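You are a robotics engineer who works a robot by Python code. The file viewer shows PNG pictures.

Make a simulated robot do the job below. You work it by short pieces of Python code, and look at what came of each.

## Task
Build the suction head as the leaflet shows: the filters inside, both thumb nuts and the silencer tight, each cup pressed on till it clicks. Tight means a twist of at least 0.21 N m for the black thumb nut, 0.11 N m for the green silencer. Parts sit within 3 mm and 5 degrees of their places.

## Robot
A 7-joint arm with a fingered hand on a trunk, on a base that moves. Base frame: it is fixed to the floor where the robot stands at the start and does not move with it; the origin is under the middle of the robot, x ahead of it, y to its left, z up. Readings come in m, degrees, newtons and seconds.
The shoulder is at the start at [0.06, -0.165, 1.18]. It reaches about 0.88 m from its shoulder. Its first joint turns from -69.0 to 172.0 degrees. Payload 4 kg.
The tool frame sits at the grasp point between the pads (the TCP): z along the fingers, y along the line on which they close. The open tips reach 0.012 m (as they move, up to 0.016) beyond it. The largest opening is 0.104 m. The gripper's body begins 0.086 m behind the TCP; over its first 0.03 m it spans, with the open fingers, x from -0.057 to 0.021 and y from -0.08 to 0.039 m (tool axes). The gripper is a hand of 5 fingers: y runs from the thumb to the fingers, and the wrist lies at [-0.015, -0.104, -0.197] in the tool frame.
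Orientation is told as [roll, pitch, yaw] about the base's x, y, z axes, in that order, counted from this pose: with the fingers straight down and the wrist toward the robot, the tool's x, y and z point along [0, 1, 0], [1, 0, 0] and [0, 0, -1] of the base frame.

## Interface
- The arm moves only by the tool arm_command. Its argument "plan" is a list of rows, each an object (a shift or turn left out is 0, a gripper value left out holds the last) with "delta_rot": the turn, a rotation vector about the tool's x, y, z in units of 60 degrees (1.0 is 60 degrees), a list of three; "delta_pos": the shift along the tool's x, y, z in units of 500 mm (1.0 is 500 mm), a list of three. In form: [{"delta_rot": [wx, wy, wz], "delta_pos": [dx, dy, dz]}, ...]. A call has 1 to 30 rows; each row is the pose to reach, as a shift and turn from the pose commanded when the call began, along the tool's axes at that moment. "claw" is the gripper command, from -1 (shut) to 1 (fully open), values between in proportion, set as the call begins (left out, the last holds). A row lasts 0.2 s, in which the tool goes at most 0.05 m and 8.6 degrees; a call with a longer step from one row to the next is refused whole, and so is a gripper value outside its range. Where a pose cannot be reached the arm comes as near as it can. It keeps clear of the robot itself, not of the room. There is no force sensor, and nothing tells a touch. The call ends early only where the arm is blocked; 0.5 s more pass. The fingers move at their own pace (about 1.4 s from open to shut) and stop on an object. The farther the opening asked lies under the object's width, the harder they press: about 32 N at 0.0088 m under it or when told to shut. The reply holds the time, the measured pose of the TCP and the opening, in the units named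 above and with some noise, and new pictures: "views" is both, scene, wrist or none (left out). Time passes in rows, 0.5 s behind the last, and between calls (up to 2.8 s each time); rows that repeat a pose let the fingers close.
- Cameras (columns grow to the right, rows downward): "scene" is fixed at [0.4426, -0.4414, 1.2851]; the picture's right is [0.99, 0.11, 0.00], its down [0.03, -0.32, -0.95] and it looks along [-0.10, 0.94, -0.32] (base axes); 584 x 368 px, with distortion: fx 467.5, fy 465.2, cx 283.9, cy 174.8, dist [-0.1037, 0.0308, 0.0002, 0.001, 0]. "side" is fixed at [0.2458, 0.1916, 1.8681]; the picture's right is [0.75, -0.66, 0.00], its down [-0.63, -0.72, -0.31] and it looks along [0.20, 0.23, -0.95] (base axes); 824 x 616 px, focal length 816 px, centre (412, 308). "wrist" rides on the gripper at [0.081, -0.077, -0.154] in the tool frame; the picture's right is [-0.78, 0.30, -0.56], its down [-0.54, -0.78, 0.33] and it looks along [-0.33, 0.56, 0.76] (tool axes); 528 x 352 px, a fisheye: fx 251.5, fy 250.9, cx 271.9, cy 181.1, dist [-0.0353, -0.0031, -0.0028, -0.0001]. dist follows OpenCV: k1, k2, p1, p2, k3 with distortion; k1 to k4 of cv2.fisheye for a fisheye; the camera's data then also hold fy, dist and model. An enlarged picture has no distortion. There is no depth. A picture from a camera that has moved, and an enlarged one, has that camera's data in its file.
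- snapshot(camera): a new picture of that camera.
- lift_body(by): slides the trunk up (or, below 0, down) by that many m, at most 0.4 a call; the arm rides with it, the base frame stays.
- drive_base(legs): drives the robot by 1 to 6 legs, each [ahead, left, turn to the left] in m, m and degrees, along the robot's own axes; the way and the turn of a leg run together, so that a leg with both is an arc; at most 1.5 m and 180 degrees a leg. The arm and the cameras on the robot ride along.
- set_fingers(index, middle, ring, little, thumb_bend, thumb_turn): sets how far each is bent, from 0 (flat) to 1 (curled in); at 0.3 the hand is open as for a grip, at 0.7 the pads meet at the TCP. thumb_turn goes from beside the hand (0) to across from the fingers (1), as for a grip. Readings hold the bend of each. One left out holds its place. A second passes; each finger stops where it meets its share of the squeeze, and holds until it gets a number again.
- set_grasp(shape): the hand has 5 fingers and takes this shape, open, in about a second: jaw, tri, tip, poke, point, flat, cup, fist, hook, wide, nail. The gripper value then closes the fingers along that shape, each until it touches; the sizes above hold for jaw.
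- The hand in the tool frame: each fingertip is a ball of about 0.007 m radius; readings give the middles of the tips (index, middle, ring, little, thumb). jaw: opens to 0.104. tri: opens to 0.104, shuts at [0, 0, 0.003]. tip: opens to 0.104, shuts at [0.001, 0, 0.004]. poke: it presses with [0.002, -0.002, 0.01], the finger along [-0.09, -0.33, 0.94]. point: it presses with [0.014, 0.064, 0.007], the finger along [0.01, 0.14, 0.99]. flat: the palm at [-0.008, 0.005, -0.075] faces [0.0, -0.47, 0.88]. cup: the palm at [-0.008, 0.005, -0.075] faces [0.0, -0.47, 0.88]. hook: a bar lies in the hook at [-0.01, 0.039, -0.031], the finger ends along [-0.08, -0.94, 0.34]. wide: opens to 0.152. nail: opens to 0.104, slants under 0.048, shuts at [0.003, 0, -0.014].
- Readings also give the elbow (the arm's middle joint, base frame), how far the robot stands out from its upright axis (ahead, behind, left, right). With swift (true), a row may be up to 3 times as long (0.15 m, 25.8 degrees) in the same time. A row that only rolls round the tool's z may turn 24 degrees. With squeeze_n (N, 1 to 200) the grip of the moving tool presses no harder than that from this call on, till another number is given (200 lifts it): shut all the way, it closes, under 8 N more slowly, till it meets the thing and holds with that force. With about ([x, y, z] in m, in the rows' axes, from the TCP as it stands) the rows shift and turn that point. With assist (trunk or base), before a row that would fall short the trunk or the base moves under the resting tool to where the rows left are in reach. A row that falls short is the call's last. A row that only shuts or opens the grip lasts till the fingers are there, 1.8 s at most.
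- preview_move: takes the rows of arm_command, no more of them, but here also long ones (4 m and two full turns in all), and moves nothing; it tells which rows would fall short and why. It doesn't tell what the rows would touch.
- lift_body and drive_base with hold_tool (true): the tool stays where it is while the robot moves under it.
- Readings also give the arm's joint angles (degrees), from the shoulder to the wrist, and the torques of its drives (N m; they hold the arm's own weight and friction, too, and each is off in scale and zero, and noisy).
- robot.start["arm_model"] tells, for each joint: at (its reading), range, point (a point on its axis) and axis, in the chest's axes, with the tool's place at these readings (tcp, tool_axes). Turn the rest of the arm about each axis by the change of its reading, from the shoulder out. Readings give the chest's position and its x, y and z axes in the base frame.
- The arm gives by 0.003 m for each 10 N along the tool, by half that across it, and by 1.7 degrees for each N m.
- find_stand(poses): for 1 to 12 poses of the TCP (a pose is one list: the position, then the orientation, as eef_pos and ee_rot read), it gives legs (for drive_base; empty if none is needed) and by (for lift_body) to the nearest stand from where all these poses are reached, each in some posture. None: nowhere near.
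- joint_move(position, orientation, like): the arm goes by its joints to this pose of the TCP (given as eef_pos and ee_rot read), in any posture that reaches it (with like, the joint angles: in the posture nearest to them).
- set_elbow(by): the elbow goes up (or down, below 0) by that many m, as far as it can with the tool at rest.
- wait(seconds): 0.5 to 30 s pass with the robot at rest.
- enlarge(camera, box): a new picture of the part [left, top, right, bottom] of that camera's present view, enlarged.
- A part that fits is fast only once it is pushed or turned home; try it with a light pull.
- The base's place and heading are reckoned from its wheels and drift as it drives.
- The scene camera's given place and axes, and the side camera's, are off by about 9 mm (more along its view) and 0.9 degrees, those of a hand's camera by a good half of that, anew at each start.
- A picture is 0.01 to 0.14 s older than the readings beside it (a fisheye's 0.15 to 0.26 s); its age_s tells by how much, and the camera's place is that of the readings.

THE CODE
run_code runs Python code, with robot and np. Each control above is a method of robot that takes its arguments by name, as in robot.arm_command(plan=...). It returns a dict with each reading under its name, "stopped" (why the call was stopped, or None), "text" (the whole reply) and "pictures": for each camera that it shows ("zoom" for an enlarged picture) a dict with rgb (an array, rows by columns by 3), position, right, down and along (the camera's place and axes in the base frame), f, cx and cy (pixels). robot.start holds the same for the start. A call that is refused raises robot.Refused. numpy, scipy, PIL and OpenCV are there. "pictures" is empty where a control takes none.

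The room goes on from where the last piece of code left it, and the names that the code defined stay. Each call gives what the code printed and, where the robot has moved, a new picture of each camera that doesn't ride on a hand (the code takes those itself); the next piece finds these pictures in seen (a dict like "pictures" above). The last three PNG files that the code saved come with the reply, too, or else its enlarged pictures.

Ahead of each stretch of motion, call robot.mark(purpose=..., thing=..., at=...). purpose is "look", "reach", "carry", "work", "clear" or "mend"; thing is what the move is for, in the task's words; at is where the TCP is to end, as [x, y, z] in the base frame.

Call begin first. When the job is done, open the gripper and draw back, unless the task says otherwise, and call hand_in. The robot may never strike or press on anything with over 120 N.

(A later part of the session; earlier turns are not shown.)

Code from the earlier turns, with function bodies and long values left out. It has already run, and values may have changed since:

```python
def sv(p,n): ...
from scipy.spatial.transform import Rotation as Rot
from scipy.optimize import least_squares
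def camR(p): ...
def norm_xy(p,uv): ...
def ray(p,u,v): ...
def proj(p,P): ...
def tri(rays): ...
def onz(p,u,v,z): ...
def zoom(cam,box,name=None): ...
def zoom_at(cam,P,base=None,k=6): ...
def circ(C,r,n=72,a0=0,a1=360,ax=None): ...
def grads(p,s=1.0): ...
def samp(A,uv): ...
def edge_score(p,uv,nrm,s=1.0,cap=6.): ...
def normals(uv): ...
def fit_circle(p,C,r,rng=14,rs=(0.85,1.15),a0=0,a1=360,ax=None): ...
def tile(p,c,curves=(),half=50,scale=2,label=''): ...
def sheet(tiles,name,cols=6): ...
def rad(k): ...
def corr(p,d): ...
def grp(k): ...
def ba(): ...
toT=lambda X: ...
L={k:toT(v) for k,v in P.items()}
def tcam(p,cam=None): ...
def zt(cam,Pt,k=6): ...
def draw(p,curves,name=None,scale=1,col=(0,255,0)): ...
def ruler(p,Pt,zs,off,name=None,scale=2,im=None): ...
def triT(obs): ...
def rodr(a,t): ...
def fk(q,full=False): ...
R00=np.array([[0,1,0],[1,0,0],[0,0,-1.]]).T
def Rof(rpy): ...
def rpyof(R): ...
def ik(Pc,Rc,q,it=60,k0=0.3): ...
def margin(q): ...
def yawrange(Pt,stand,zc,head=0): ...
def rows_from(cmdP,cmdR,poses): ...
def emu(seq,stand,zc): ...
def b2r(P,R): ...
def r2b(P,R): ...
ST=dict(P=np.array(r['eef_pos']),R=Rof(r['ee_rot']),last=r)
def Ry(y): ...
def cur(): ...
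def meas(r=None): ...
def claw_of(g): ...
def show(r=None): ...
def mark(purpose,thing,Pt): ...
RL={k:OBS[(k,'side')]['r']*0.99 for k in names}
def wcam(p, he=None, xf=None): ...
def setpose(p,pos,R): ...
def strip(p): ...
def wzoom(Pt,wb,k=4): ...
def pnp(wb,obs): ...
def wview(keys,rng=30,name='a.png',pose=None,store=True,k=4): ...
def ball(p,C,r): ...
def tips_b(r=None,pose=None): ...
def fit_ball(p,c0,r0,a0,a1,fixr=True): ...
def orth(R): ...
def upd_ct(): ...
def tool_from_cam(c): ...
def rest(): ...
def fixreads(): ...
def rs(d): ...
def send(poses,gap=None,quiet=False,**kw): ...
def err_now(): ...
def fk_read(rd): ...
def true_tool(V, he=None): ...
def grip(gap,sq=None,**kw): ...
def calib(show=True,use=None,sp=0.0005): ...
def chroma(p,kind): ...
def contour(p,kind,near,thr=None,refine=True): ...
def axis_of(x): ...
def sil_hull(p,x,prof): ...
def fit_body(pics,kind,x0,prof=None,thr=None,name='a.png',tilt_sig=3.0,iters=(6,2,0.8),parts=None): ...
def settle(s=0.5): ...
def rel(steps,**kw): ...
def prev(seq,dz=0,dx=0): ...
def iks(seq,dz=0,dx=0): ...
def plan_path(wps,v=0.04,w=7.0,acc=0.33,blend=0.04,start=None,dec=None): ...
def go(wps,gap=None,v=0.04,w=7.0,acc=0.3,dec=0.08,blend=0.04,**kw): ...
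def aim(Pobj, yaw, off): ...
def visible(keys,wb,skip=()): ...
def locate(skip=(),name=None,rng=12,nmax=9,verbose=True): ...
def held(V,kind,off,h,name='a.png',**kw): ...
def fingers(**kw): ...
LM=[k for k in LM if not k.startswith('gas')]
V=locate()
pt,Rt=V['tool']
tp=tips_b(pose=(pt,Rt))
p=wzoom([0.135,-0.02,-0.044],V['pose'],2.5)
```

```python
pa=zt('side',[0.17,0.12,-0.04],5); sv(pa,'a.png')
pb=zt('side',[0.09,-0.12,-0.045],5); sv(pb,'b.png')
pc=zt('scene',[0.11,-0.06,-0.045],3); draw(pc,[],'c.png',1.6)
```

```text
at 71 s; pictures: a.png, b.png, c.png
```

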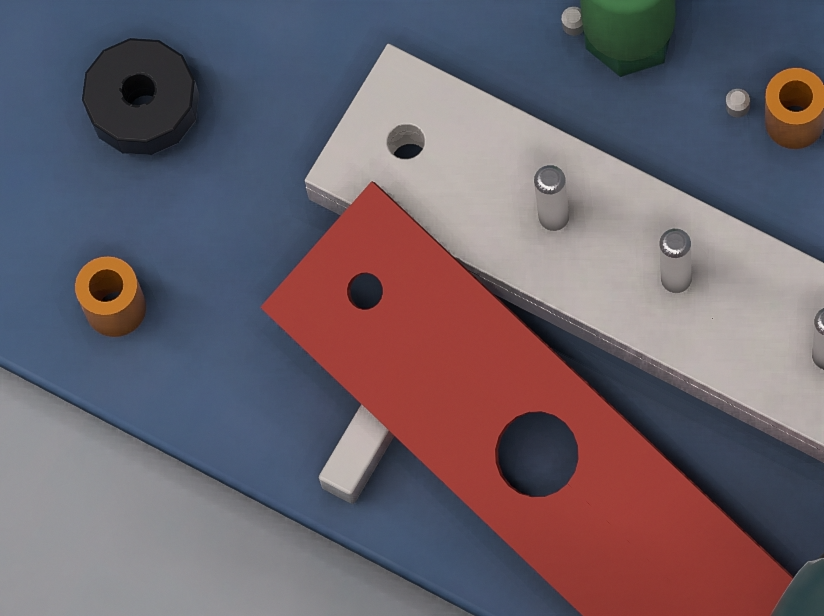

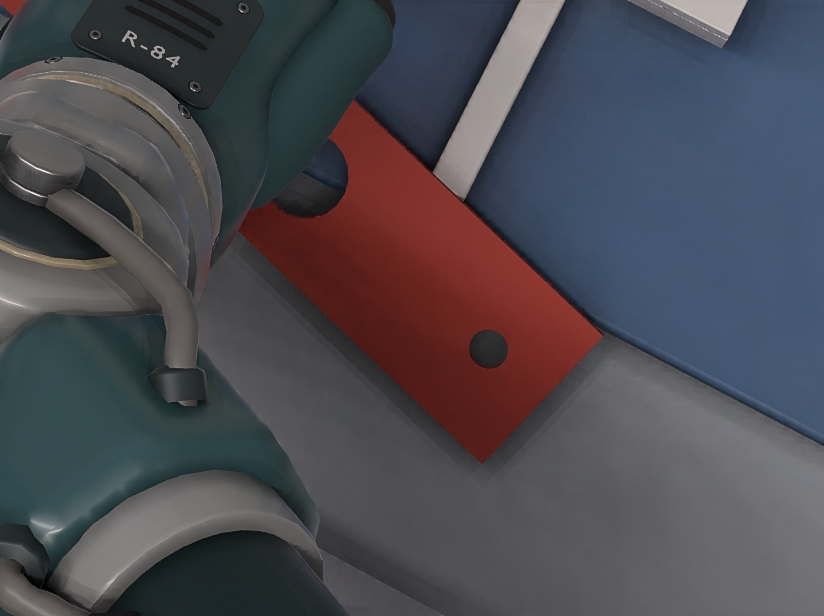

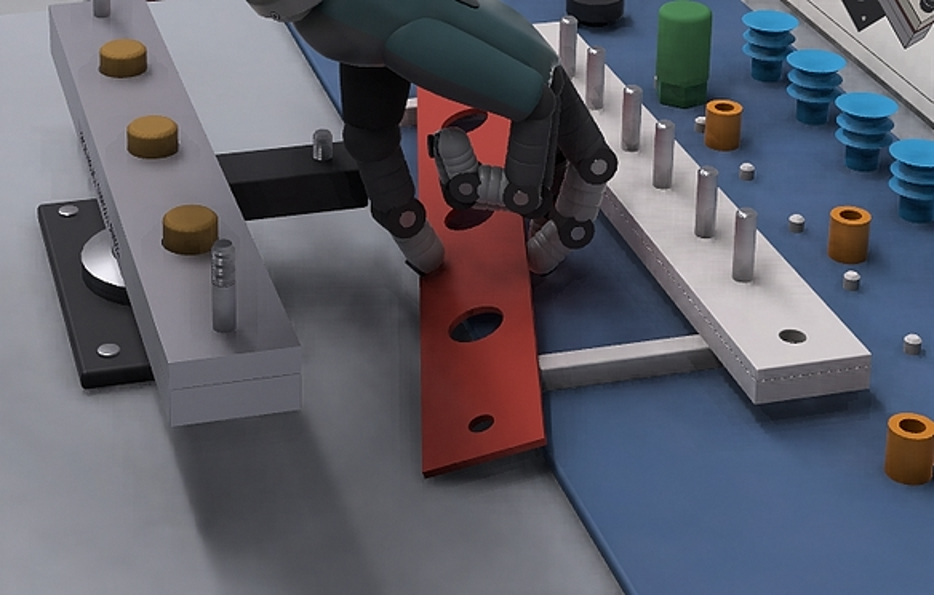

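```python
def plate_pts(x,pts): return x[:3]+Rot.from_euler('yxz',[x[4],x[3],x[5]]).apply(np.array(pts,float))
def fit_pts(obs,x0):
    f=lambda x:np.concatenate([(proj(p,plate_pts(x,[X]))[0]-uv) for p,X,uv in obs])
    s=least_squares(f,x0,x_scale=[1e-3]*3+[0.01]*3); print('centre',np.round(s.x[:3]*1000,2),'rx,ry,rz',np.round(np.degrees(s.x[3:]),2),'res',np.round(np.abs(s.fun).max(),1)); return s.x
obs=[(pa,[0.022,0.16,0],(373,181)),(pa,[-0.022,0.16,0],(262,306)),(pa,[0,0.142,0],(365,291)),(pa,[0,0.08,0],(537,454)),
(pb,[0.022,-0.16,0],(603,336)),(pb,[-0.022,-0.16,0],(482,463)),(pb,[0,-0.142,0],(488,349)),
(pc,[-0.022,-0.16,0],(422/1.6,472/1.6)),(pc,[0.022,-0.16,0],(544/1.6,438/1.6)),(pc,[0,-0.142,0],(481/1.6,423/1.6)),(pc,[0,-0.08,0],(476/1.6,324/1.6))]
xg=fit_pts(obs,np.array([0.13,0,-0.044,0,0,-0.3]))
for nm,X in dict(farL=[0.022,0.16,-0.003],nearL=[-0.022,0.16,-0.003],farR=[0.022,-0.16,-0.003],nearR=[-0.022,-0.16,-0.003],near_rail=[-0.022,0.115,-0.003],far_cov=[0.022,0.115,-0.003],far_railR=[0.022,-0.115,-0.003]).items(): print(nm,np.round(plate_pts(xg,[X])[0]*1000,1))
Rg_=Rot.from_euler('yxz',[xg[4],xg[3],xg[5]]).as_matrix()
for i in (0,1,4): print('tip in gasket frame',i,np.round(Rg_.T@(tp[i]-xg[:3])*1000,1))
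print(ST['last']['joint torques'])
```

```text
centre [128.94  -5.11 -42.68] rx,ry,rz [  3.17 -20.28 -15.64] res 1.0
farL [192.8 142.6 -29. ]
nearL [153.3 154.6 -44.2]
farR [ 106.7 -165.1  -46.7]
nearR [  67.2 -153.1  -62. ]
near_rail [141.2 111.3 -46.7]
far_cov [180.7  99.4 -31.5]
far_railR [ 118.8 -121.8  -44.2]
tip in gasket frame 0 [ 27.3 -13.3 -14.1]
tip in gasket frame 1 [ 24.7 -31.8 -10.7]
tip in gasket frame 4 [-18.  -32.9   6.9]
[11.5, 3.27, 5.25, 2.05, -0.65, 0.03, -0.03]
at 71 s; pictures: none, as the robot has not moved
```

```python
mark('mend','gasket',cur()[0]+[0,0,0.06])
r=grip(0.080)
print(ST['last']['fingertips'])
pc=zt('scene',[0.11,-0.06,-0.045],3); draw(pc,[plate_pts(xg,circ([0,s_,0],r_)) for s_,r_ in ((0,0.011),(-0.08,0.011),(-0.142,0.0048))],'c.png',1.6)
```

```text
t71.8 gap 0.0813 bend [0.39, 0.39, 0.95, 0.96, 0.38, 0.99] tips [[8.8, 46.7, 4.2], [-8.6, 47.0, 4.0], [0.4, -50.0, 3.1]]
[[0.0088, 0.0467, 0.0042], [-0.0086, 0.047, 0.004], [-0.025, -0.0071, -0.0549], [-0.0365, -0.0079, -0.0618], [0.0004, -0.05, 0.0031]]
at 72 s; pictures: scene, side, c.png
```

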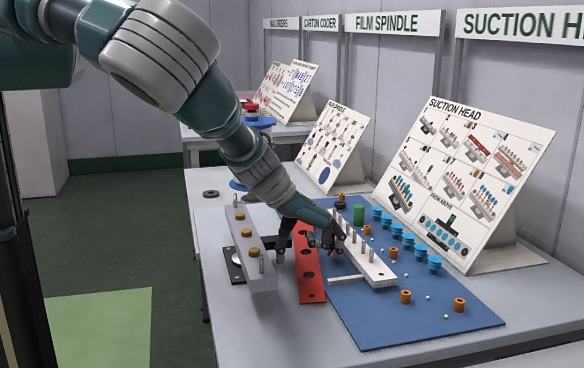

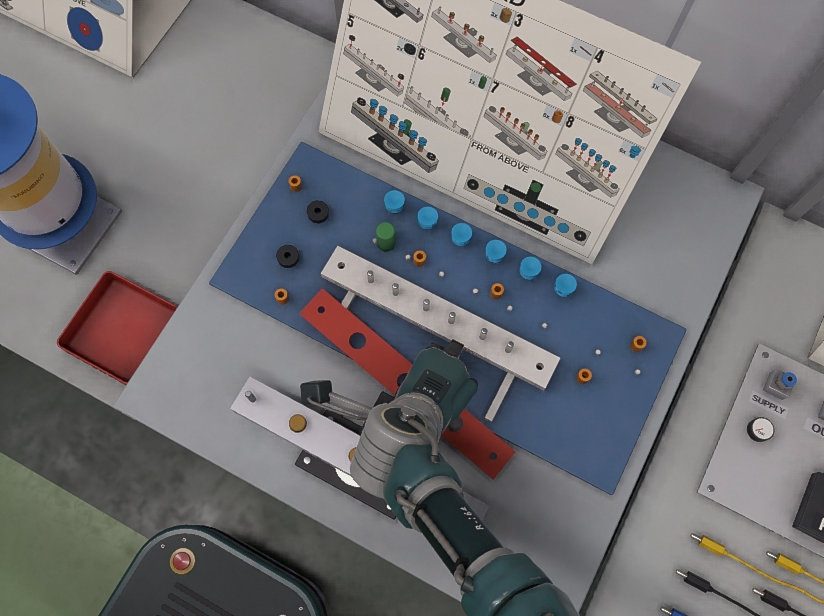

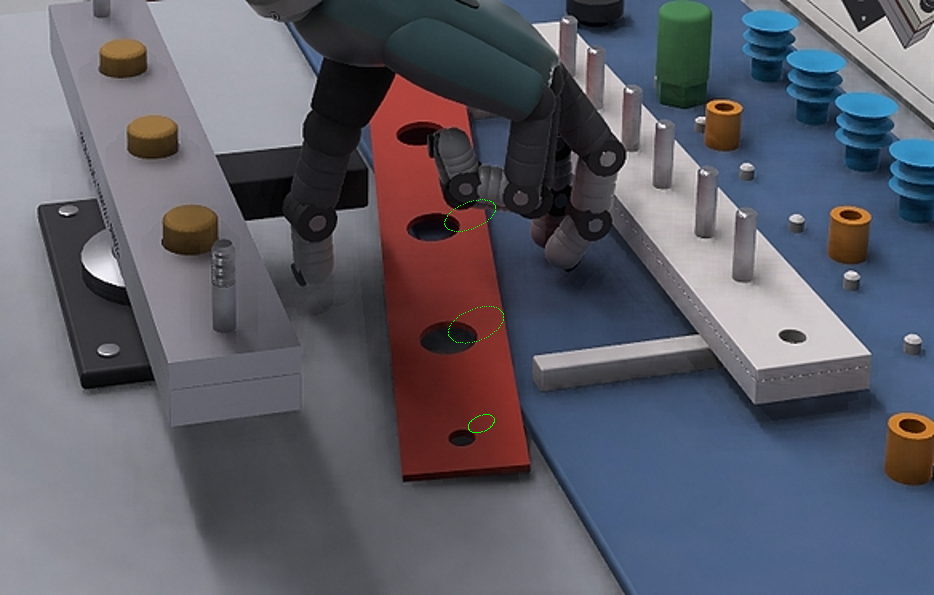

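```python
def fit_plate(pics,x0,holes,rngs=(12,4),zt_=0.0,name='a.png',prior=None):
    # holes: list of (s,r); pics: list of (pic,[hole indices])
    x=np.array(x0,float)
    for rng in rngs:
        obs=[];T=[]
        for getp,idx in pics:
            for i in idx:
                s_,r_=holes[i]; C=plate_pts(x,[[0,s_,zt_]])[0]; ax=plate_pts(x,[[0,0,1]])[0]-x[:3]
                p=getp(C); c,rr,uv,sc=fit_circle(p,C,r_,rng=rng,rs=(1,1),ax=ax); obs.append((p,[0,s_,zt_],c,(C-p['position'])@p['along']/p['f'])); T.append(tile(p,c,[uv],half=int(np.ptp(uv,axis=0).max()*0.75+12),scale=1).resize((150,150)))
        pr=prior if prior is not None else (x0[4],2.0)
        f=lambda x:np.concatenate([(proj(p,plate_pts(x,[X]))[0]-uv)*k/0.0001 for p,X,uv,k in obs]+[[(x[4]-pr[0])/np.radians(pr[1])]])
        s=least_squares(f,x,x_scale=[1e-3]*3+[0.01]*3,loss='soft_l1',f_scale=2); x=s.x
    print('centre',np.round(x[:3]*1000,2),'rx,ry,rz',np.round(np.degrees(x[3:]),2),'res mm',np.round(np.linalg.norm(s.fun[:-1].reshape(-1,2),axis=1)*0.1,2))
    if name: sheet(T,name,min(len(T),8))
    return x
GH=[(0.142,0.0048),(0.08,0.011),(0,0.011),(-0.08,0.011),(-0.142,0.0048)]
S=tcam(seen['side'],'side')
obs=[(S,[0,0.142,0],(321,310)),(S,[0,0.08,0],(358,340)),(S,[0,-0.142,0],(493,456)),(pc,[0,-0.142,0],(462/1.6,438/1.6)),(pc,[0,-0.08,0],(448/1.6,338/1.6)),(pc,[0,0,0],(433/1.6,227/1.6)),(pc,[-0.022,-0.16,0],(403/1.6,475/1.6)),(pc,[0.022,-0.16,0],(529/1.6,465/1.6))]
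xg=fit_pts(obs,xg)
V=locate()
sideP=lambda C:zt('side',C); sceneP=lambda C:zt('scene',C); wristP=lambda C:wzoom(C,V['pose'],4)
xg=fit_plate([(sideP,[0,1,4]),(sceneP,[3,4]),(wristP,[0,1,2])],xg,GH,prior=(xg[4],0.3))
for nm,X in dict(farL=[0.022,0.16,-0.003],nearL=[-0.022,0.16,-0.003],farR=[0.022,-0.16,-0.003],nearR=[-0.022,-0.16,-0.003],rail=[0,0.115,-0.003],h1=[0,0.08,-0.0015],h2=[0,0,-0.0015],h3=[0,-0.08,-0.0015]).items(): print(nm,np.round(plate_pts(xg,[X])[0]*1000,1))
for uv in [(210,283),(612,493),(303,142),(685,329)]: print('mat corner',np.round(onz(S,*uv,-0.056)*1000,1))
```

```text
centre [114.4   -1.75 -48.05] rx,ry,rz [  3.34  -4.5  -12.28] res 0.8
pnp shift [-0.8   0.97  1.23] [-0.013 -0.151 -0.126] res {'covhL': 0.03, 'sl3': 0.05, 'cup3': 0.1, 'cup2': 0.03, 'cup4': 0.03}
tool [109.8  -32.1  -41.84] [ 0.18  0.06 -0.06] true-cmd [ 0.6   1.6  -1.84] [0.63 0.09 0.19] true-eef [-0.14 -0.95 -2.56] true-cam [-0.16 -0.61 -1.46] maxres 0.10
centre [114.21  -1.85 -47.79] rx,ry,rz [  3.35  -4.5  -12.26] res mm [0.11 0.16 0.12 0.02 0.05 0.12 0.07 0.29]
farL [169.8 149.6 -39.7]
nearL [127.  159.1 -43.1]
farR [ 102.  -162.6  -58.4]
nearR [  59.2 -153.1  -61.8]
rail [138.8 110.5 -44.1]
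h1 [131.3  76.2 -44.6]
h2 [114.3  -1.8 -49.3]
h3 [ 97.4 -79.8 -54. ]
mat corner [111.3 287.8 -56. ]
mat corner [ 112.3 -287.5  -56. ]
mat corner [349.6 286.5 -56. ]
mat corner [ 348.1 -287.3  -56. ]
at 72 s; pictures: a.png
```

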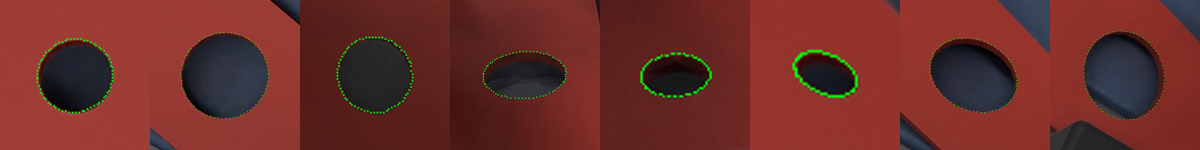

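```python
def plateR(x): return Rot.from_euler('yxz',[x[4],x[3],x[5]]).as_matrix()
E=np.array([0.0006,0.0013,-0.0012]); ER=Rot.from_rotvec(np.radians([0.6,0.07,0.2])).as_matrix()
Pg=plate_pts(xg,[[0,0.027,-0.0015]])[0]; Rgr=plateR(xg)@R00
pg,Rg=aim(Pg,Rgr,[0,0,0.003]); print(pg,rpyof(Rg))
mark('mend','gasket',pg)
c0,R0_=cur()
r=go([([c0[0],c0[1],0.03],R0_),([pg[0]+0.002,pg[1],0.03],Rg),(pg,Rg)],gap=0.058,blend=[0.022,0.022],v=0.03); settle()
V=locate(); pt,Rt=V['tool']; tp=tips_b(pose=(pt,Rt))
for i in (0,1,4): print('tip in gasket frame',i,np.round(plateR(xg).T@(tp[i]-xg[:3])*1000,1))
edge=[plate_pts(xg,np.linspace([u,-0.05,z],[u,0.08,z],60)) for u in (-0.022,0.022) for z in (0,-0.003)]
p=zt('scene',Pg+[0,0,0.01]); draw(p,[ball(p,tp[i],0.007) for i in (0,1,4)]+edge,'a.png',2)
p=wzoom(Pg,V['pose'],3); draw(p,[ball(p,tp[i],0.007) for i in (0,1,4)]+edge,'b.png',1.4)
```

```text
[ 0.1192  0.0231 -0.0435] [  2.7884  -4.6932 -12.674 ]
t74.5 cmd [119.2  23.1 -43.5] [  2.8  -4.7 -12.7] meas-cmd [1.  0.4 2. ] [ 0.22 -0.21  0.28] gap 0.0581 q [67.3, 44.6, -112.6, 106.6, 11.9, -63.4, 110.6] chest z 1.3312
    cam-derived - cmd [1.7 0.9 0.2] [ 0.42 -0.1   0.38]
pnp shift [0.33 1.09 0.26] [0.056 0.006 0.09 ] res {'sl2': 0.06, 'covhL': 0.0, 'nutB': 0.11, 'sl3': 0.07, 'nutA': 0.05, 'cup1': 0.08, 'cup2': 0.05, 'cup3': 0.06}
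tool [119.92  23.32 -43.83] [  3.16  -4.61 -12.27] true-cmd [ 0.72  0.2  -0.32] [0.38 0.   0.44] true-eef [-0.21 -0.38 -2.3 ] true-cam [-0.91 -0.84 -0.51] maxres 0.11
tip in gasket frame 0 [35.9 34.  -1.6]
tip in gasket frame 1 [36.3 18.9 -1.7]
tip in gasket frame 4 [-36.3  25.6  -1.1]
at 75 s; pictures: scene, side, a.png, b.png
```

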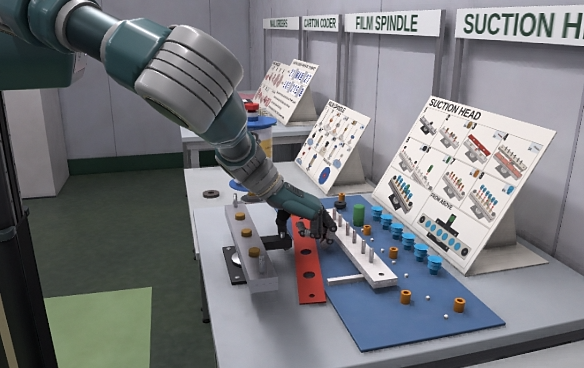

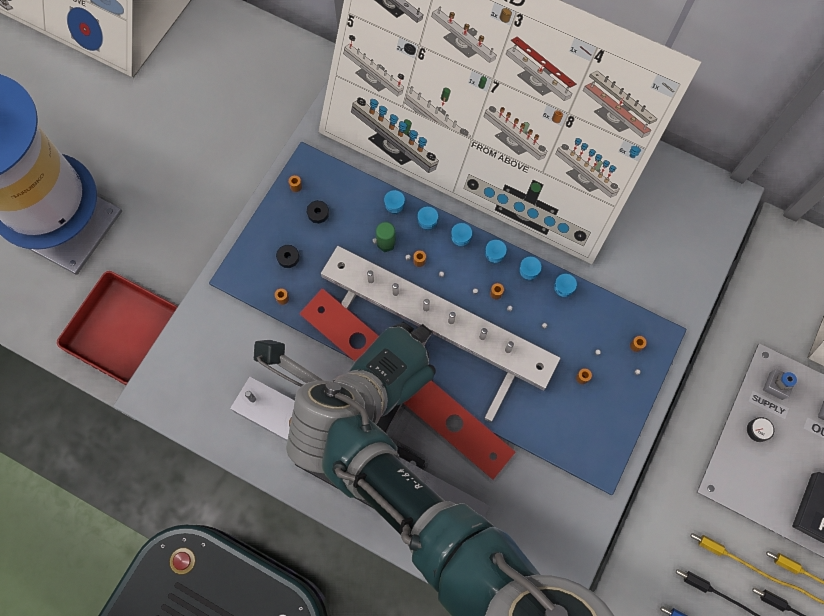

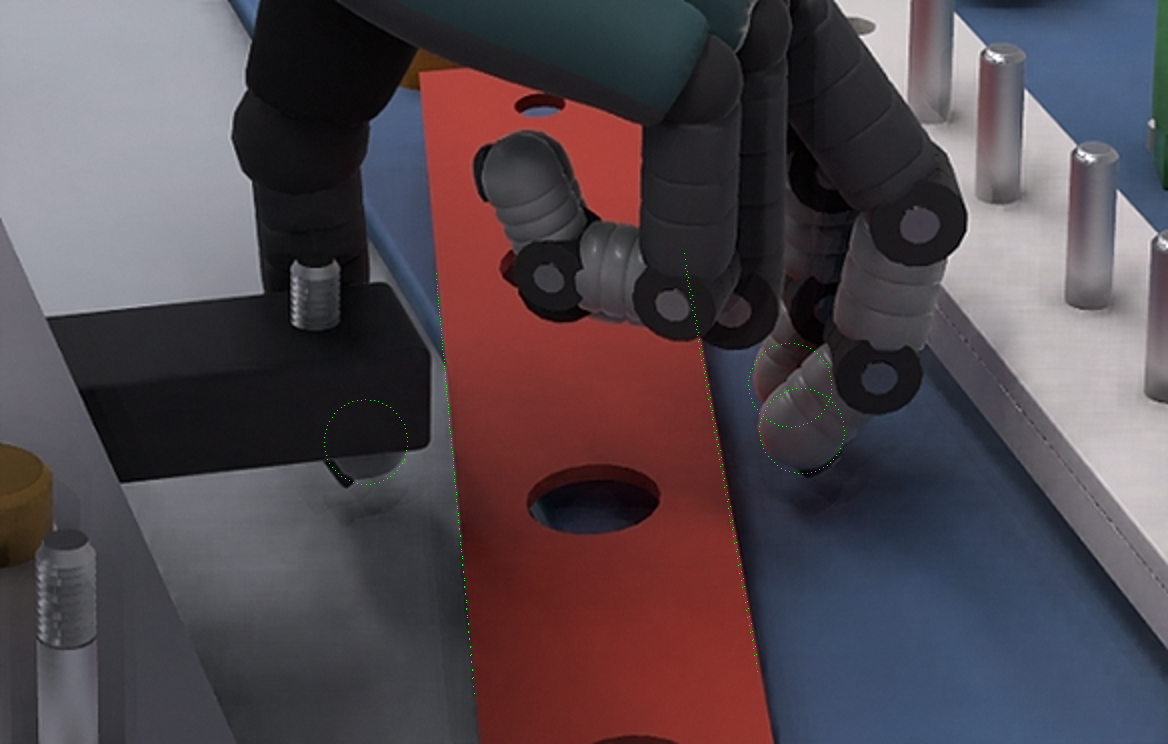

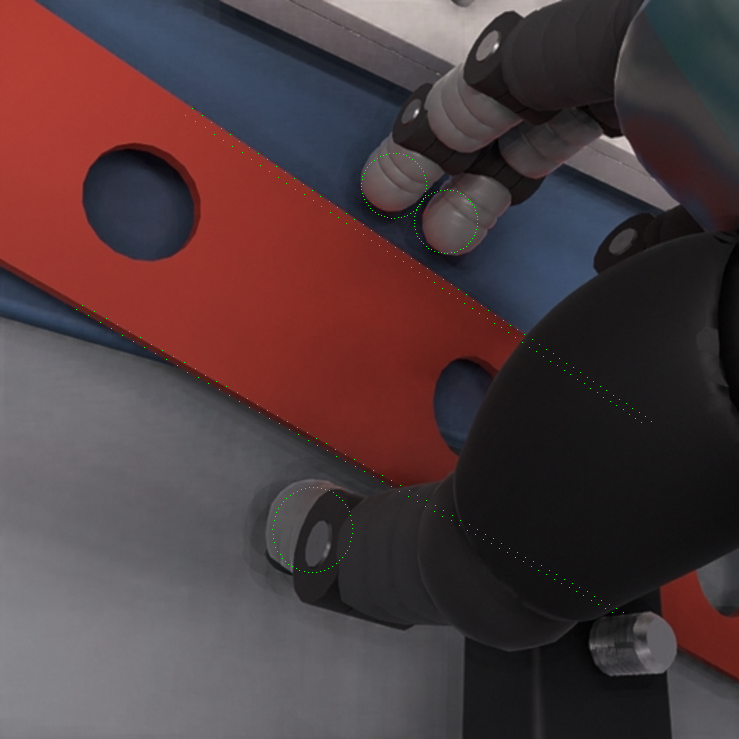

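```python
r=grip(0.0,18); settle()
V=locate(); pt,Rt=V['tool']; tp=tips_b(pose=(pt,Rt)); print(ST['last']['finger_gap'],ST['last']['bend'])
xg=fit_plate([(sideP,[0,3,4]),(sceneP,[3,4]),(wristP,[0,1])],xg,GH,rngs=(24,4),prior=(xg[4],0.5),name='c.png')
for i in (0,1,4): print('tip in gasket frame',i,np.round(plateR(xg).T@(tp[i]-xg[:3])*1000,1))
edge=[plate_pts(xg,np.linspace([u,-0.05,z],[u,0.08,z],60)) for u in (-0.022,0.022) for z in (0,-0.003)]
p=zt('scene',Pg+[0,0,0.01]); draw(p,edge,'a.png',1.6)
p=wzoom(Pg,V['pose'],3); draw(p,edge,'b.png',1.4)
```

```text
t76.3 gap 0.0383 bend [0.56, 0.56, 0.96, 0.98, 0.55, 1.0] tips [[9.4, 25.6, 4.0], [-8.5, 26.3, 4.1], [0.4, -28.2, 3.3]]
pnp shift [0.37 1.16 2.27] [0.111 0.008 0.025] res {'sl2': 0.05, 'covhL': 0.04, 'nutB': 0.06, 'sl3': 0.08, 'nutA': 0.05, 'cup1': 0.1, 'cup2': 0.02, 'cup3': 0.1}
tool [119.88  23.31 -42.4 ] [  3.15  -4.61 -12.28] true-cmd [0.68 0.19 1.12] [0.37 0.01 0.43] true-eef [-0.79 -0.42 -2.97] true-cam [-0.05 -1.75 -2.06] maxres 0.10
0.0354 [0.56, 0.57, 0.99, 1.0, 0.55, 1.0]
centre [113.67  -1.93 -46.9 ] rx,ry,rz [  3.22  -4.5  -11.2 ] res mm [0.11 0.02 0.07 0.07 0.02 0.07 0.11]
tip in gasket frame 0 [25.3 35.4 -1.4]
tip in gasket frame 1 [26.5 16.9 -1.3]
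tip in gasket frame 4 [-25.7  26.4  -0. ]
at 77 s; pictures: scene, side, c.png, a.png, b.png
```

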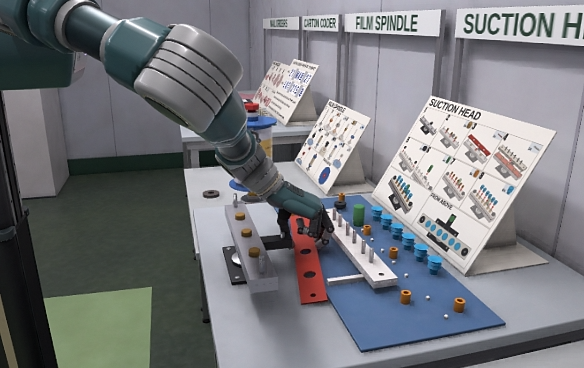

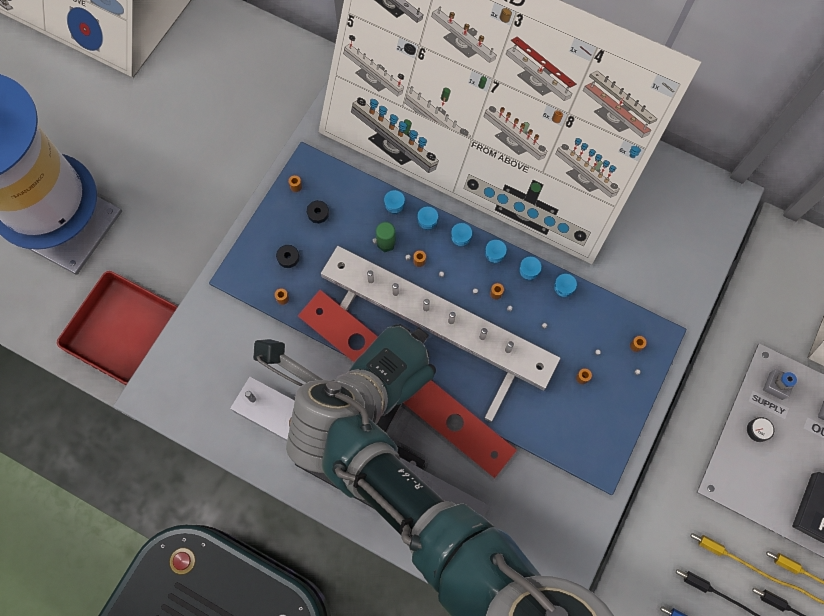

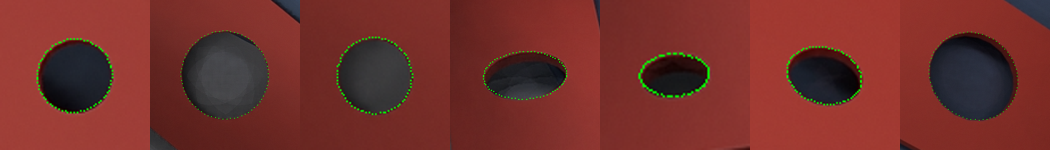

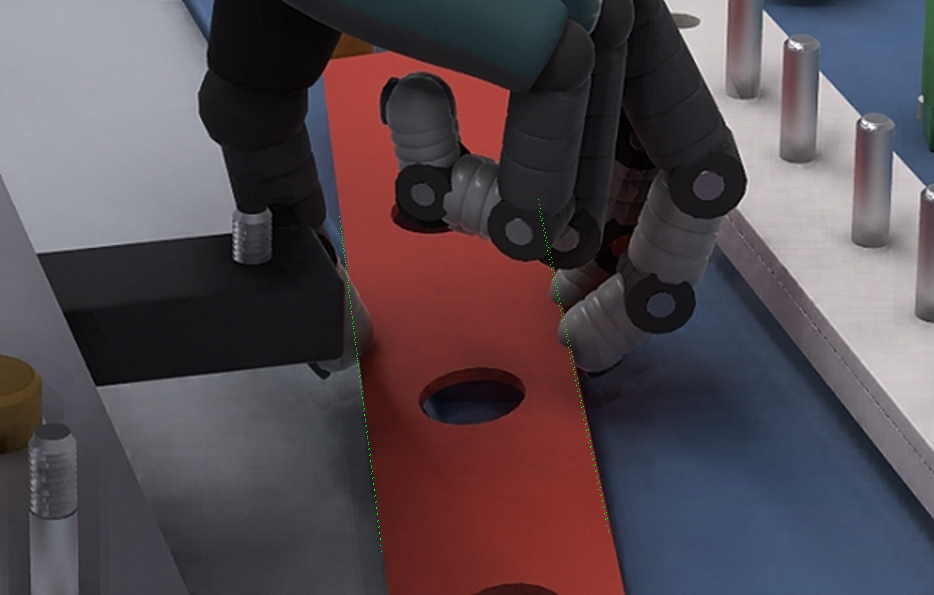

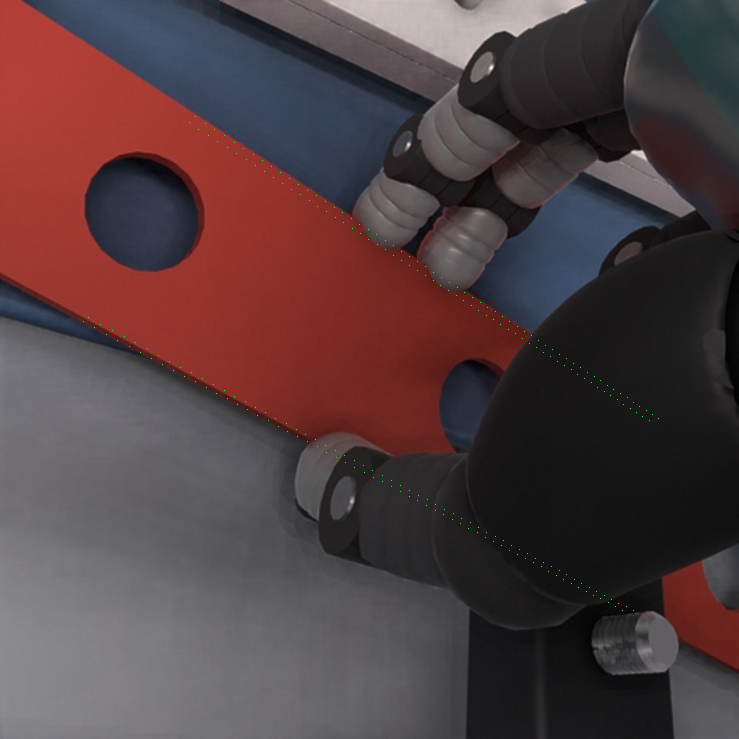

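```python
def inhand(x,V):
    pt,Rt=V['tool']; return Rt.T@(x[:3]-pt),Rt.T@plateR(x)
def aim_plate(Pc,ih,Rp=np.eye(3)):
    R=Rp@ih[1].T; return aim(Pc,R,ih[0])
IH=inhand(xg,V); E=np.array([0.0005,0.0008,0.0])
pp,Rp=aim_plate([0,0,0.042],IH); print(pp,rpyof(Rp))
mark('carry','gasket',pp-[0,0,0.035])
c0,R0_=cur()
r=go([(c0+[0.007,0,0.02],R0_),(c0+[0.007,0,0.105],Rot.from_euler('z',-9,degrees=True).as_matrix()@Rp),(pp+[0,0,0.022],Rp),(pp,Rp)],blend=[0.01,0.035,0.017],v=0.025,w=4,acc=0.2); settle()
V=locate(name='b.png'); pt,Rt=V['tool']
R_=Rt@IH[1]; e_=Rot.from_matrix(R_).as_euler('yxz'); xg=np.concatenate([pt+Rt@IH[0],[e_[1],e_[0],e_[2]]]); print(xg)
im=draw(zt('scene',[0,-0.05,0.035],3),[plate_pts(xg,circ([0,s_,0],r_)) for s_,r_ in GH],'a.png',1.6)
```

```text
[0.0009 0.0254 0.0449] [-0.7396 -0.2389 -1.0081]
t80.1 cmd [ 0.9 25.4 44.9] [-0.7 -0.2 -1. ] meas-cmd [0.3 1.3 1.5] [ 0.08 -0.21 -0.01] gap 0.03 q [76.6, 56.5, -117.7, 135.8, 15.9, -73.8, 100.6] chest z 1.3312
    cam-derived - cmd [ 0.4  2.1 -0.4] [0.11 0.07 0.16]
pnp shift [1.83 1.33 0.01] [-0.035  0.104 -0.018] res {'sl2': 0.08, 'covhL': 0.1, 'nutB': 0.14, 'sl3': 0.24, 'nutA': 0.05, 'cup1': 0.11, 'cup2': 0.07, 'cup3': 0.02, 'cup4': 0.1}
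tool [ 0.97 25.71 45.22] [-0.52 -0.16 -0.83] true-cmd [0.05 0.34 0.28] [0.22 0.08 0.18] true-eef [-0.35 -0.9  -1.46] true-cam [-0.51 -1.8   0.43] maxres 0.24
[-0.0005 -0.0005  0.0425 -0.0067  0.0001 -0.0003]
at 81 s; pictures: scene, side, b.png, a.png
```

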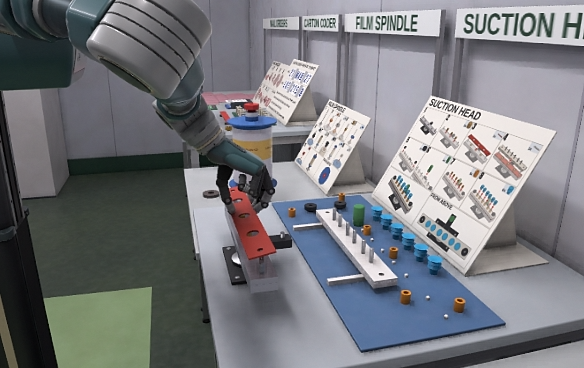

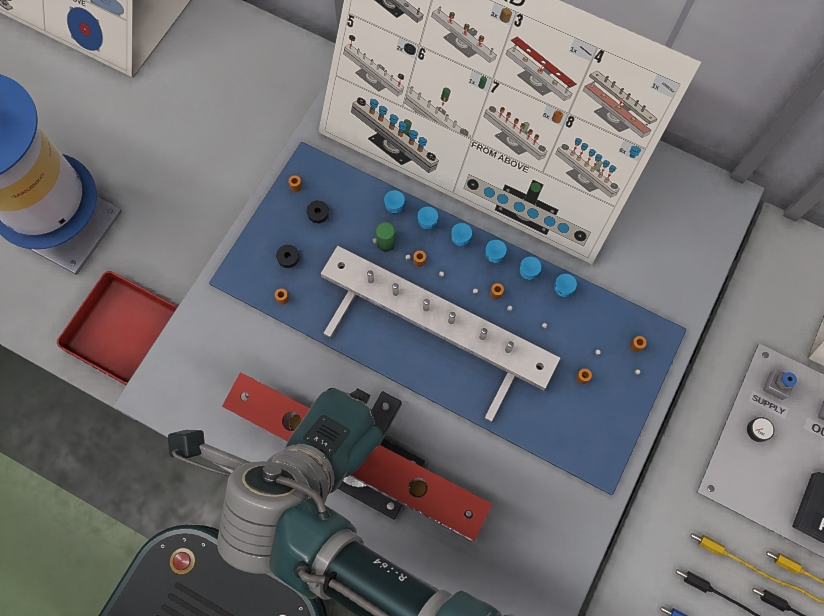

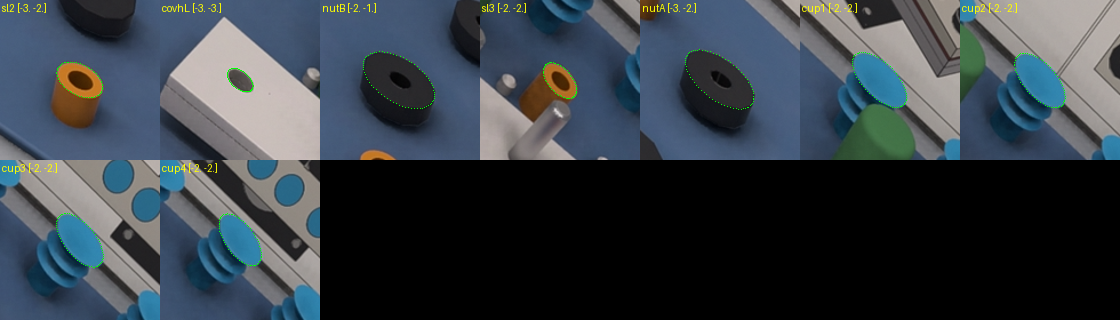

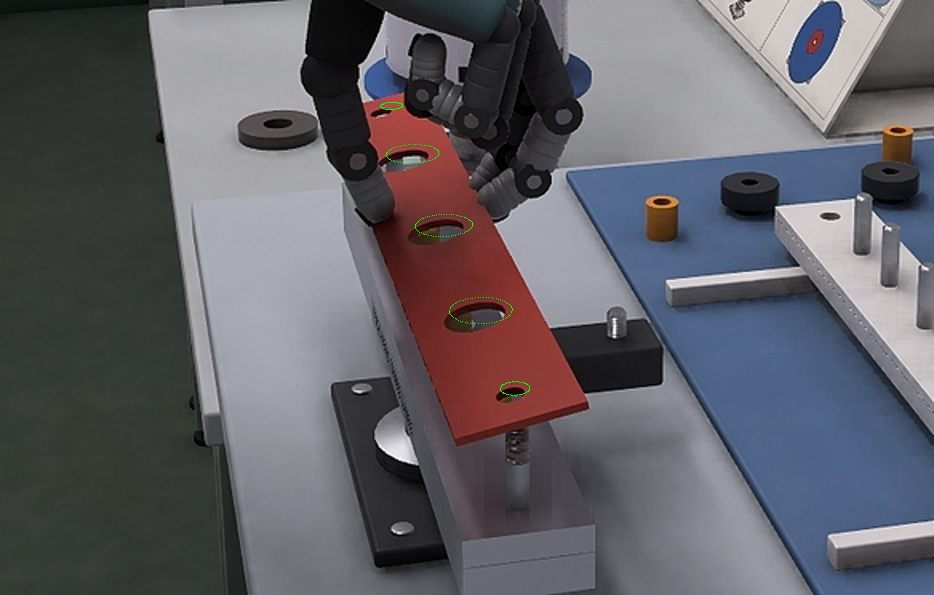

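```python
pc=zt('scene',[0,-0.05,0.035],3); S=tcam(seen['side'],'side')
obs=[(pc,[0,-0.142,0],(511/1.6,394/1.6)),(pc,[0,-0.08,0],(475/1.6,318/1.6)),(pc,[0,0,0],(436/1.6,232/1.6)),(pc,[0,0.142,0],(382/1.6,113/1.6)),(pc,[-0.022,-0.16,0],(456/1.6,440/1.6)),(pc,[0.022,-0.16,0],(588/1.6,403/1.6)),
(S,[0,0.142,0],(244,396)),(S,[0,-0.142,0],(468.5,514)),(S,[0,-0.08,0],(417,487))]
xg=fit_pts(obs,xg)
xg=fit_plate([(sideP,[0,3,4]),(sceneP,[2,3,4]),(wristP,[0,1])],xg,GH,rngs=(6,),prior=(xg[4],0.2),name='c.png')
pt,Rt=V['tool']; tp=tips_b(pose=(pt,Rt))
for i in (0,1,4): print('tip in gasket frame',i,np.round(plateR(xg).T@(tp[i]-xg[:3])*1000,1))
print(ST['last']['finger_gap'],ST['last']['fingertips'])
edge=[plate_pts(xg,np.linspace([u,-0.16,z],[u,0.16,z],160)) for u in (-0.022,0.022) for z in (0,-0.003)]
p=zt('scene',[0,0.025,0.045]); draw(p,edge,'a.png',1.6)
p=wzoom([0,0.035,0.04],V['pose'],3); draw(p,edge,'b.png',1.4)
```

```text
centre [-3.18  0.62 39.19] rx,ry,rz [-0.43 -9.85  0.64] res 1.0
centre [-3.7  -0.17 39.79] rx,ry,rz [-0.49 -9.85  0.73] res mm [0.32 0.18 0.19 0.04 0.07 0.05 0.33 0.57]
tip in gasket frame 0 [26.2 33.6 -2.1]
tip in gasket frame 1 [26.2 15.3 -2. ]
tip in gasket frame 4 [-17.9  26.1   6.1]
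0.03 [[0.0084, 0.0209, 0.0033], [-0.0099, 0.0214, 0.0032], [-0.0252, -0.0043, -0.0663], [-0.0373, -0.005, -0.0702], [-0.0003, -0.0237, 0.0026]]
at 81 s; pictures: c.png, a.png, b.png
```

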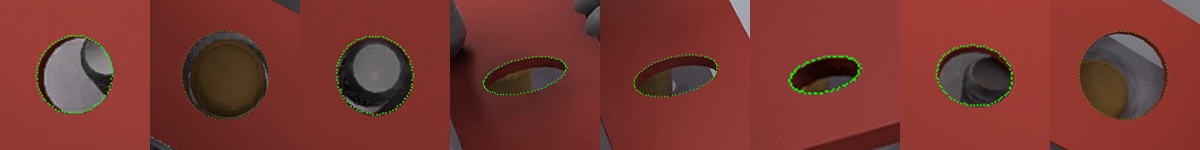

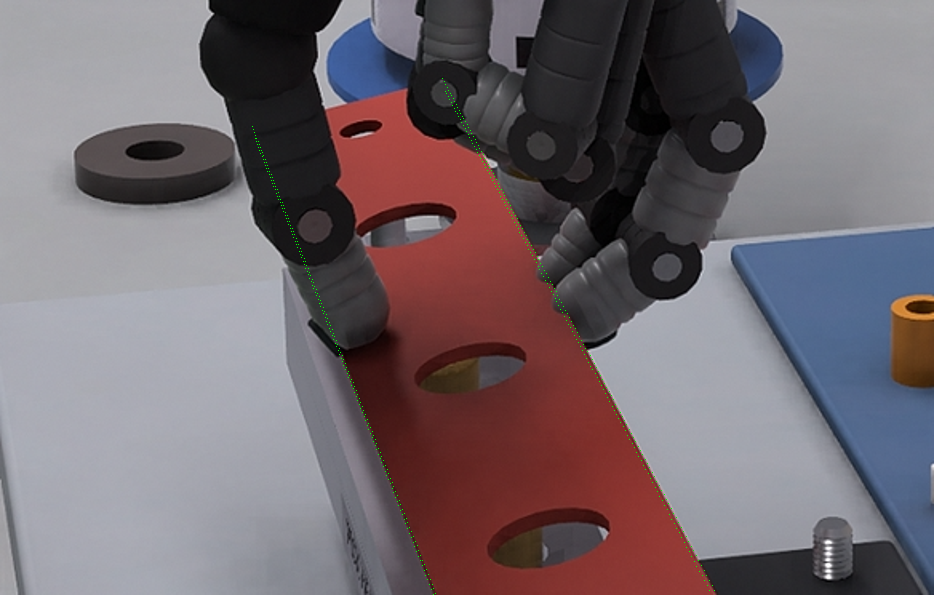

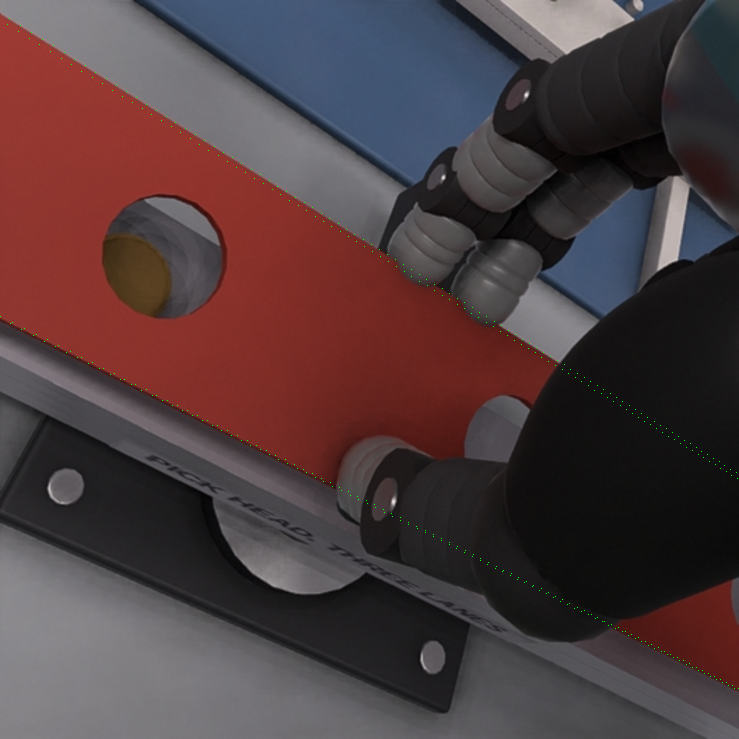

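```python
xg=fit_plate([(sideP,[0,3,4]),(sceneP,[0,2,3,4])],xg,GH,rngs=(4,),prior=(xg[4],0.2),name=None)
def move_plate(x,Pc,Rp=np.eye(3),n=5):
    c,R=cur(); dR=Rp@plateR(x).T; rv=Rot.from_matrix(dR).as_rotvec(); out=[]
    for f in (0.5-0.5*np.cos(np.pi*np.arange(1,n+1)/n)):
        d=Rot.from_rotvec(rv*f).as_matrix(); out.append((x[:3]+(np.array(Pc)-x[:3])*f+d@(c-x[:3]),d@R))
    return out
r=send(move_plate(xg,[0,0,0.039],n=6)); settle(); print(ST['last']['finger_gap'])
xg=np.array([0,0,0.039,0,0,0.])
xg=fit_plate([(sideP,[0,3,4]),(sceneP,[2,3,4])],xg,GH,rngs=(12,4),prior=(0,1.0),name='c.png')
for s_ in (0.142,-0.142): print(np.round(plate_pts(xg,[[0,s_,-0.003]])[0]*1000,2))
edge=[plate_pts(xg,np.linspace([u,-0.16,z],[u,0.16,z],160)) for u in (-0.022,0.022) for z in (0,-0.003)]
draw(zt('scene',[0,-0.05,0.035],3),edge,'a.png',1.6)
```

```text
centre [-3.57  0.05 39.64] rx,ry,rz [-0.5  -9.85  0.67] res mm [0.09 0.07 0.05 0.03 0.02 0.04 0.04]
t82.1 cmd [ 5.7 25.2 43.6] [-0.5  9.6 -1.7] meas-cmd [0.4 0.6 1.4] [ 0.17 -0.07  0.24] gap 0.03 q [80.6, 55.6, -115.3, 131.1, 33.4, -69.1, 93.3] chest z 1.3312
    cam-derived - cmd [-0.7  2.2 -0.9] [0.39 0.08 0.29]
0.029
centre [ 0.44 -0.43 37.92] rx,ry,rz [0.62 0.   1.29] res mm [0.05 0.21 0.13 0.04 0.13 0.22]
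[ -2.75 141.56  36.45]
[   3.64 -142.35   33.39]
at 83 s; pictures: scene, side, c.png, a.png
```

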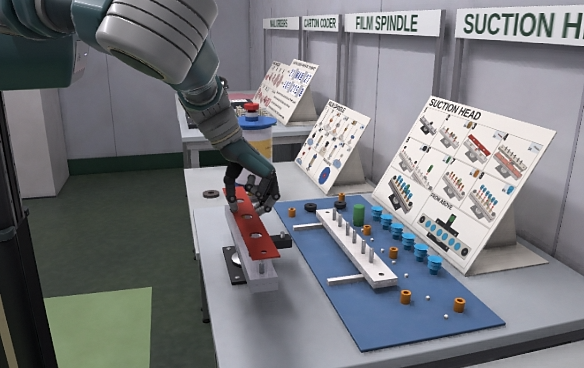

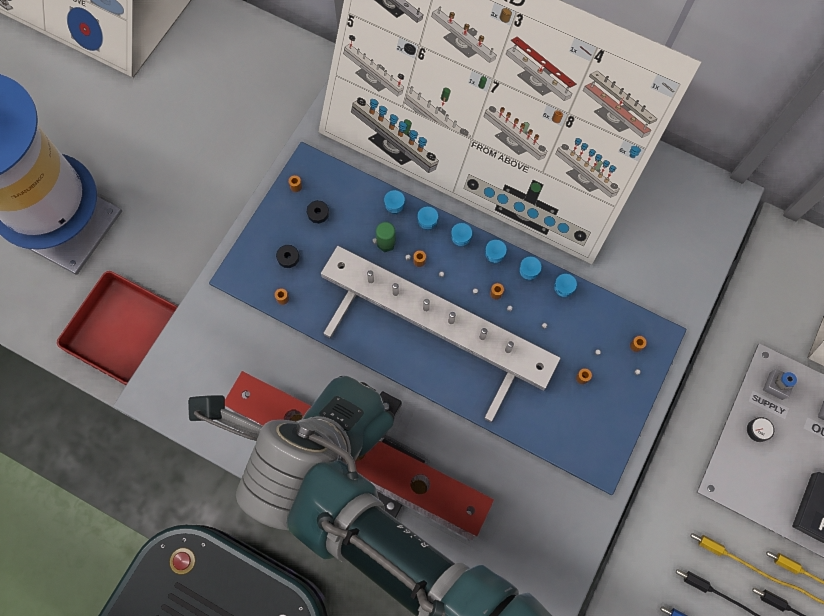

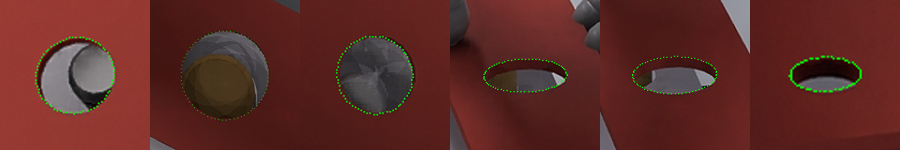

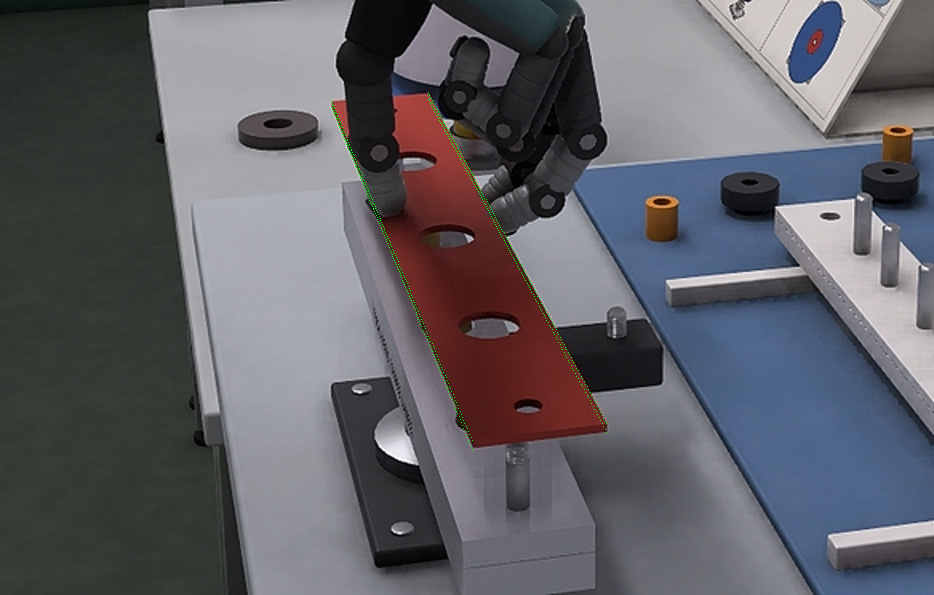

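```python
r=send(move_plate(xg,[0,0,0.0365],n=3)); settle(); print(ST['last']['finger_gap'],ST['last']['fingertips'])
xg=np.array([0,0,0.0365,0,0,0.])
xg=fit_plate([(sideP,[0,3,4]),(sceneP,[2,3,4])],xg,GH,rngs=(12,4),prior=(0,1.0),name='c.png')
for s_ in (0.142,-0.142): print(np.round(plate_pts(xg,[[0,s_,-0.003]])[0]*1000,2))
```

```text
t83.5 cmd [ 5.8 25.6 41.9] [-1.2  9.6 -3.1] meas-cmd [0.9 0.9 1.5] [0.21 0.15 0.33] gap 0.029 q [80.2, 54.7, -115.0, 130.6, 33.7, -70.4, 94.4] chest z 1.3312
    cam-derived - cmd [ 0.3  3.6 -1.3] [0.54 0.38 0.51]
0.029 [[0.0102, 0.0217, 0.0041], [-0.009, 0.022, 0.0025], [-0.0252, -0.0043, -0.0663], [-0.0373, -0.005, -0.0702], [-0.0003, -0.0237, 0.0026]]
centre [ 0.73  1.06 36.66] rx,ry,rz [0.12 0.   0.18] res mm [0.07 0.34 0.07 0.06 0.09 0.06]
[  0.27 143.07  33.96]
[   1.18 -140.93   33.35]
at 84 s; pictures: scene, side, c.png
```

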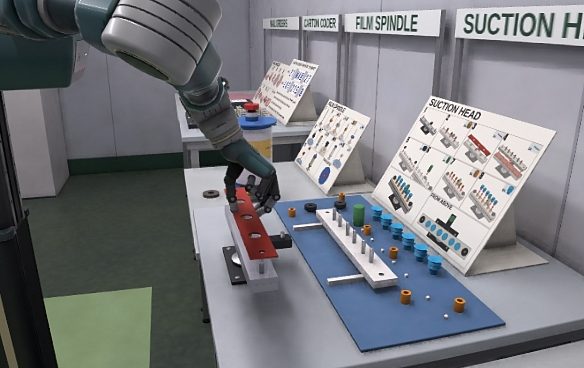

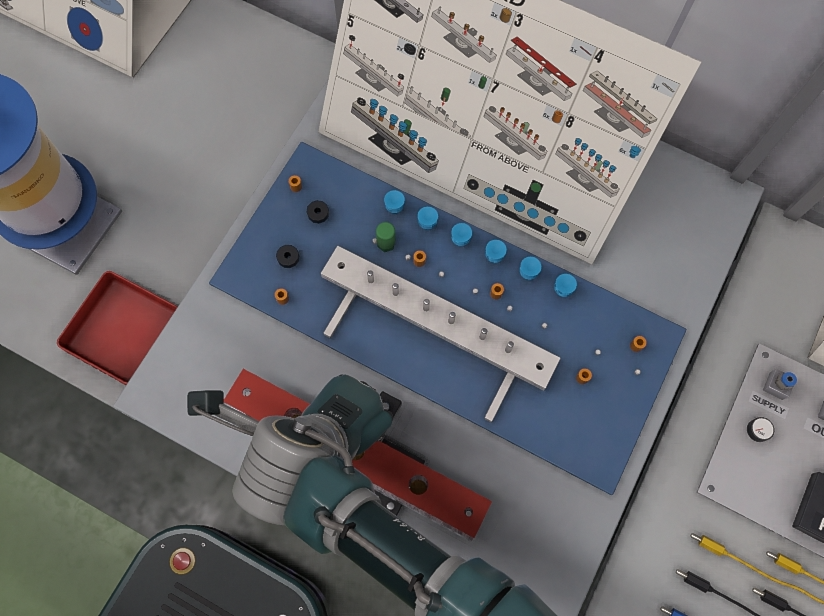

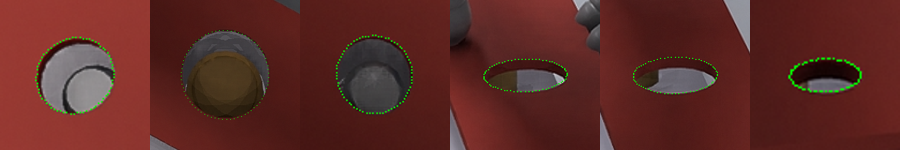

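```python
ps=move_plate(xg,[0,0,0.0355],n=1); c,R=ps[-1]
r=send(ps+[(c-[0,0,d],R) for d in (0.002,0.005,0.008,0.011)])
xg=np.array([0,0,0.0245,0,0,0.])
edge=[plate_pts(xg,np.linspace([u,-0.16,z],[u,0.16,z],160)) for u in (-0.022,0.022) for z in (0,-0.003)]
draw(zt('scene',[0,-0.05,0.025],3),edge,'a.png',1.6); print(r['finger_gap'])
```

```text
t85.4 cmd [ 5.1 24.5 29.7] [-1.3  9.6 -3.3] meas-cmd [0.6 1.5 0.6] [ 0.31 -0.35  0.12] gap 0.029 q [78.8, 54.0, -116.4, 129.4, 30.8, -69.6, 96.4] chest z 1.3335
    cam-derived - cmd [ 0.1  2.1 -0.3] [ 0.57 -0.16  0.16]
0.029
at 85 s; pictures: scene, side, a.png
```

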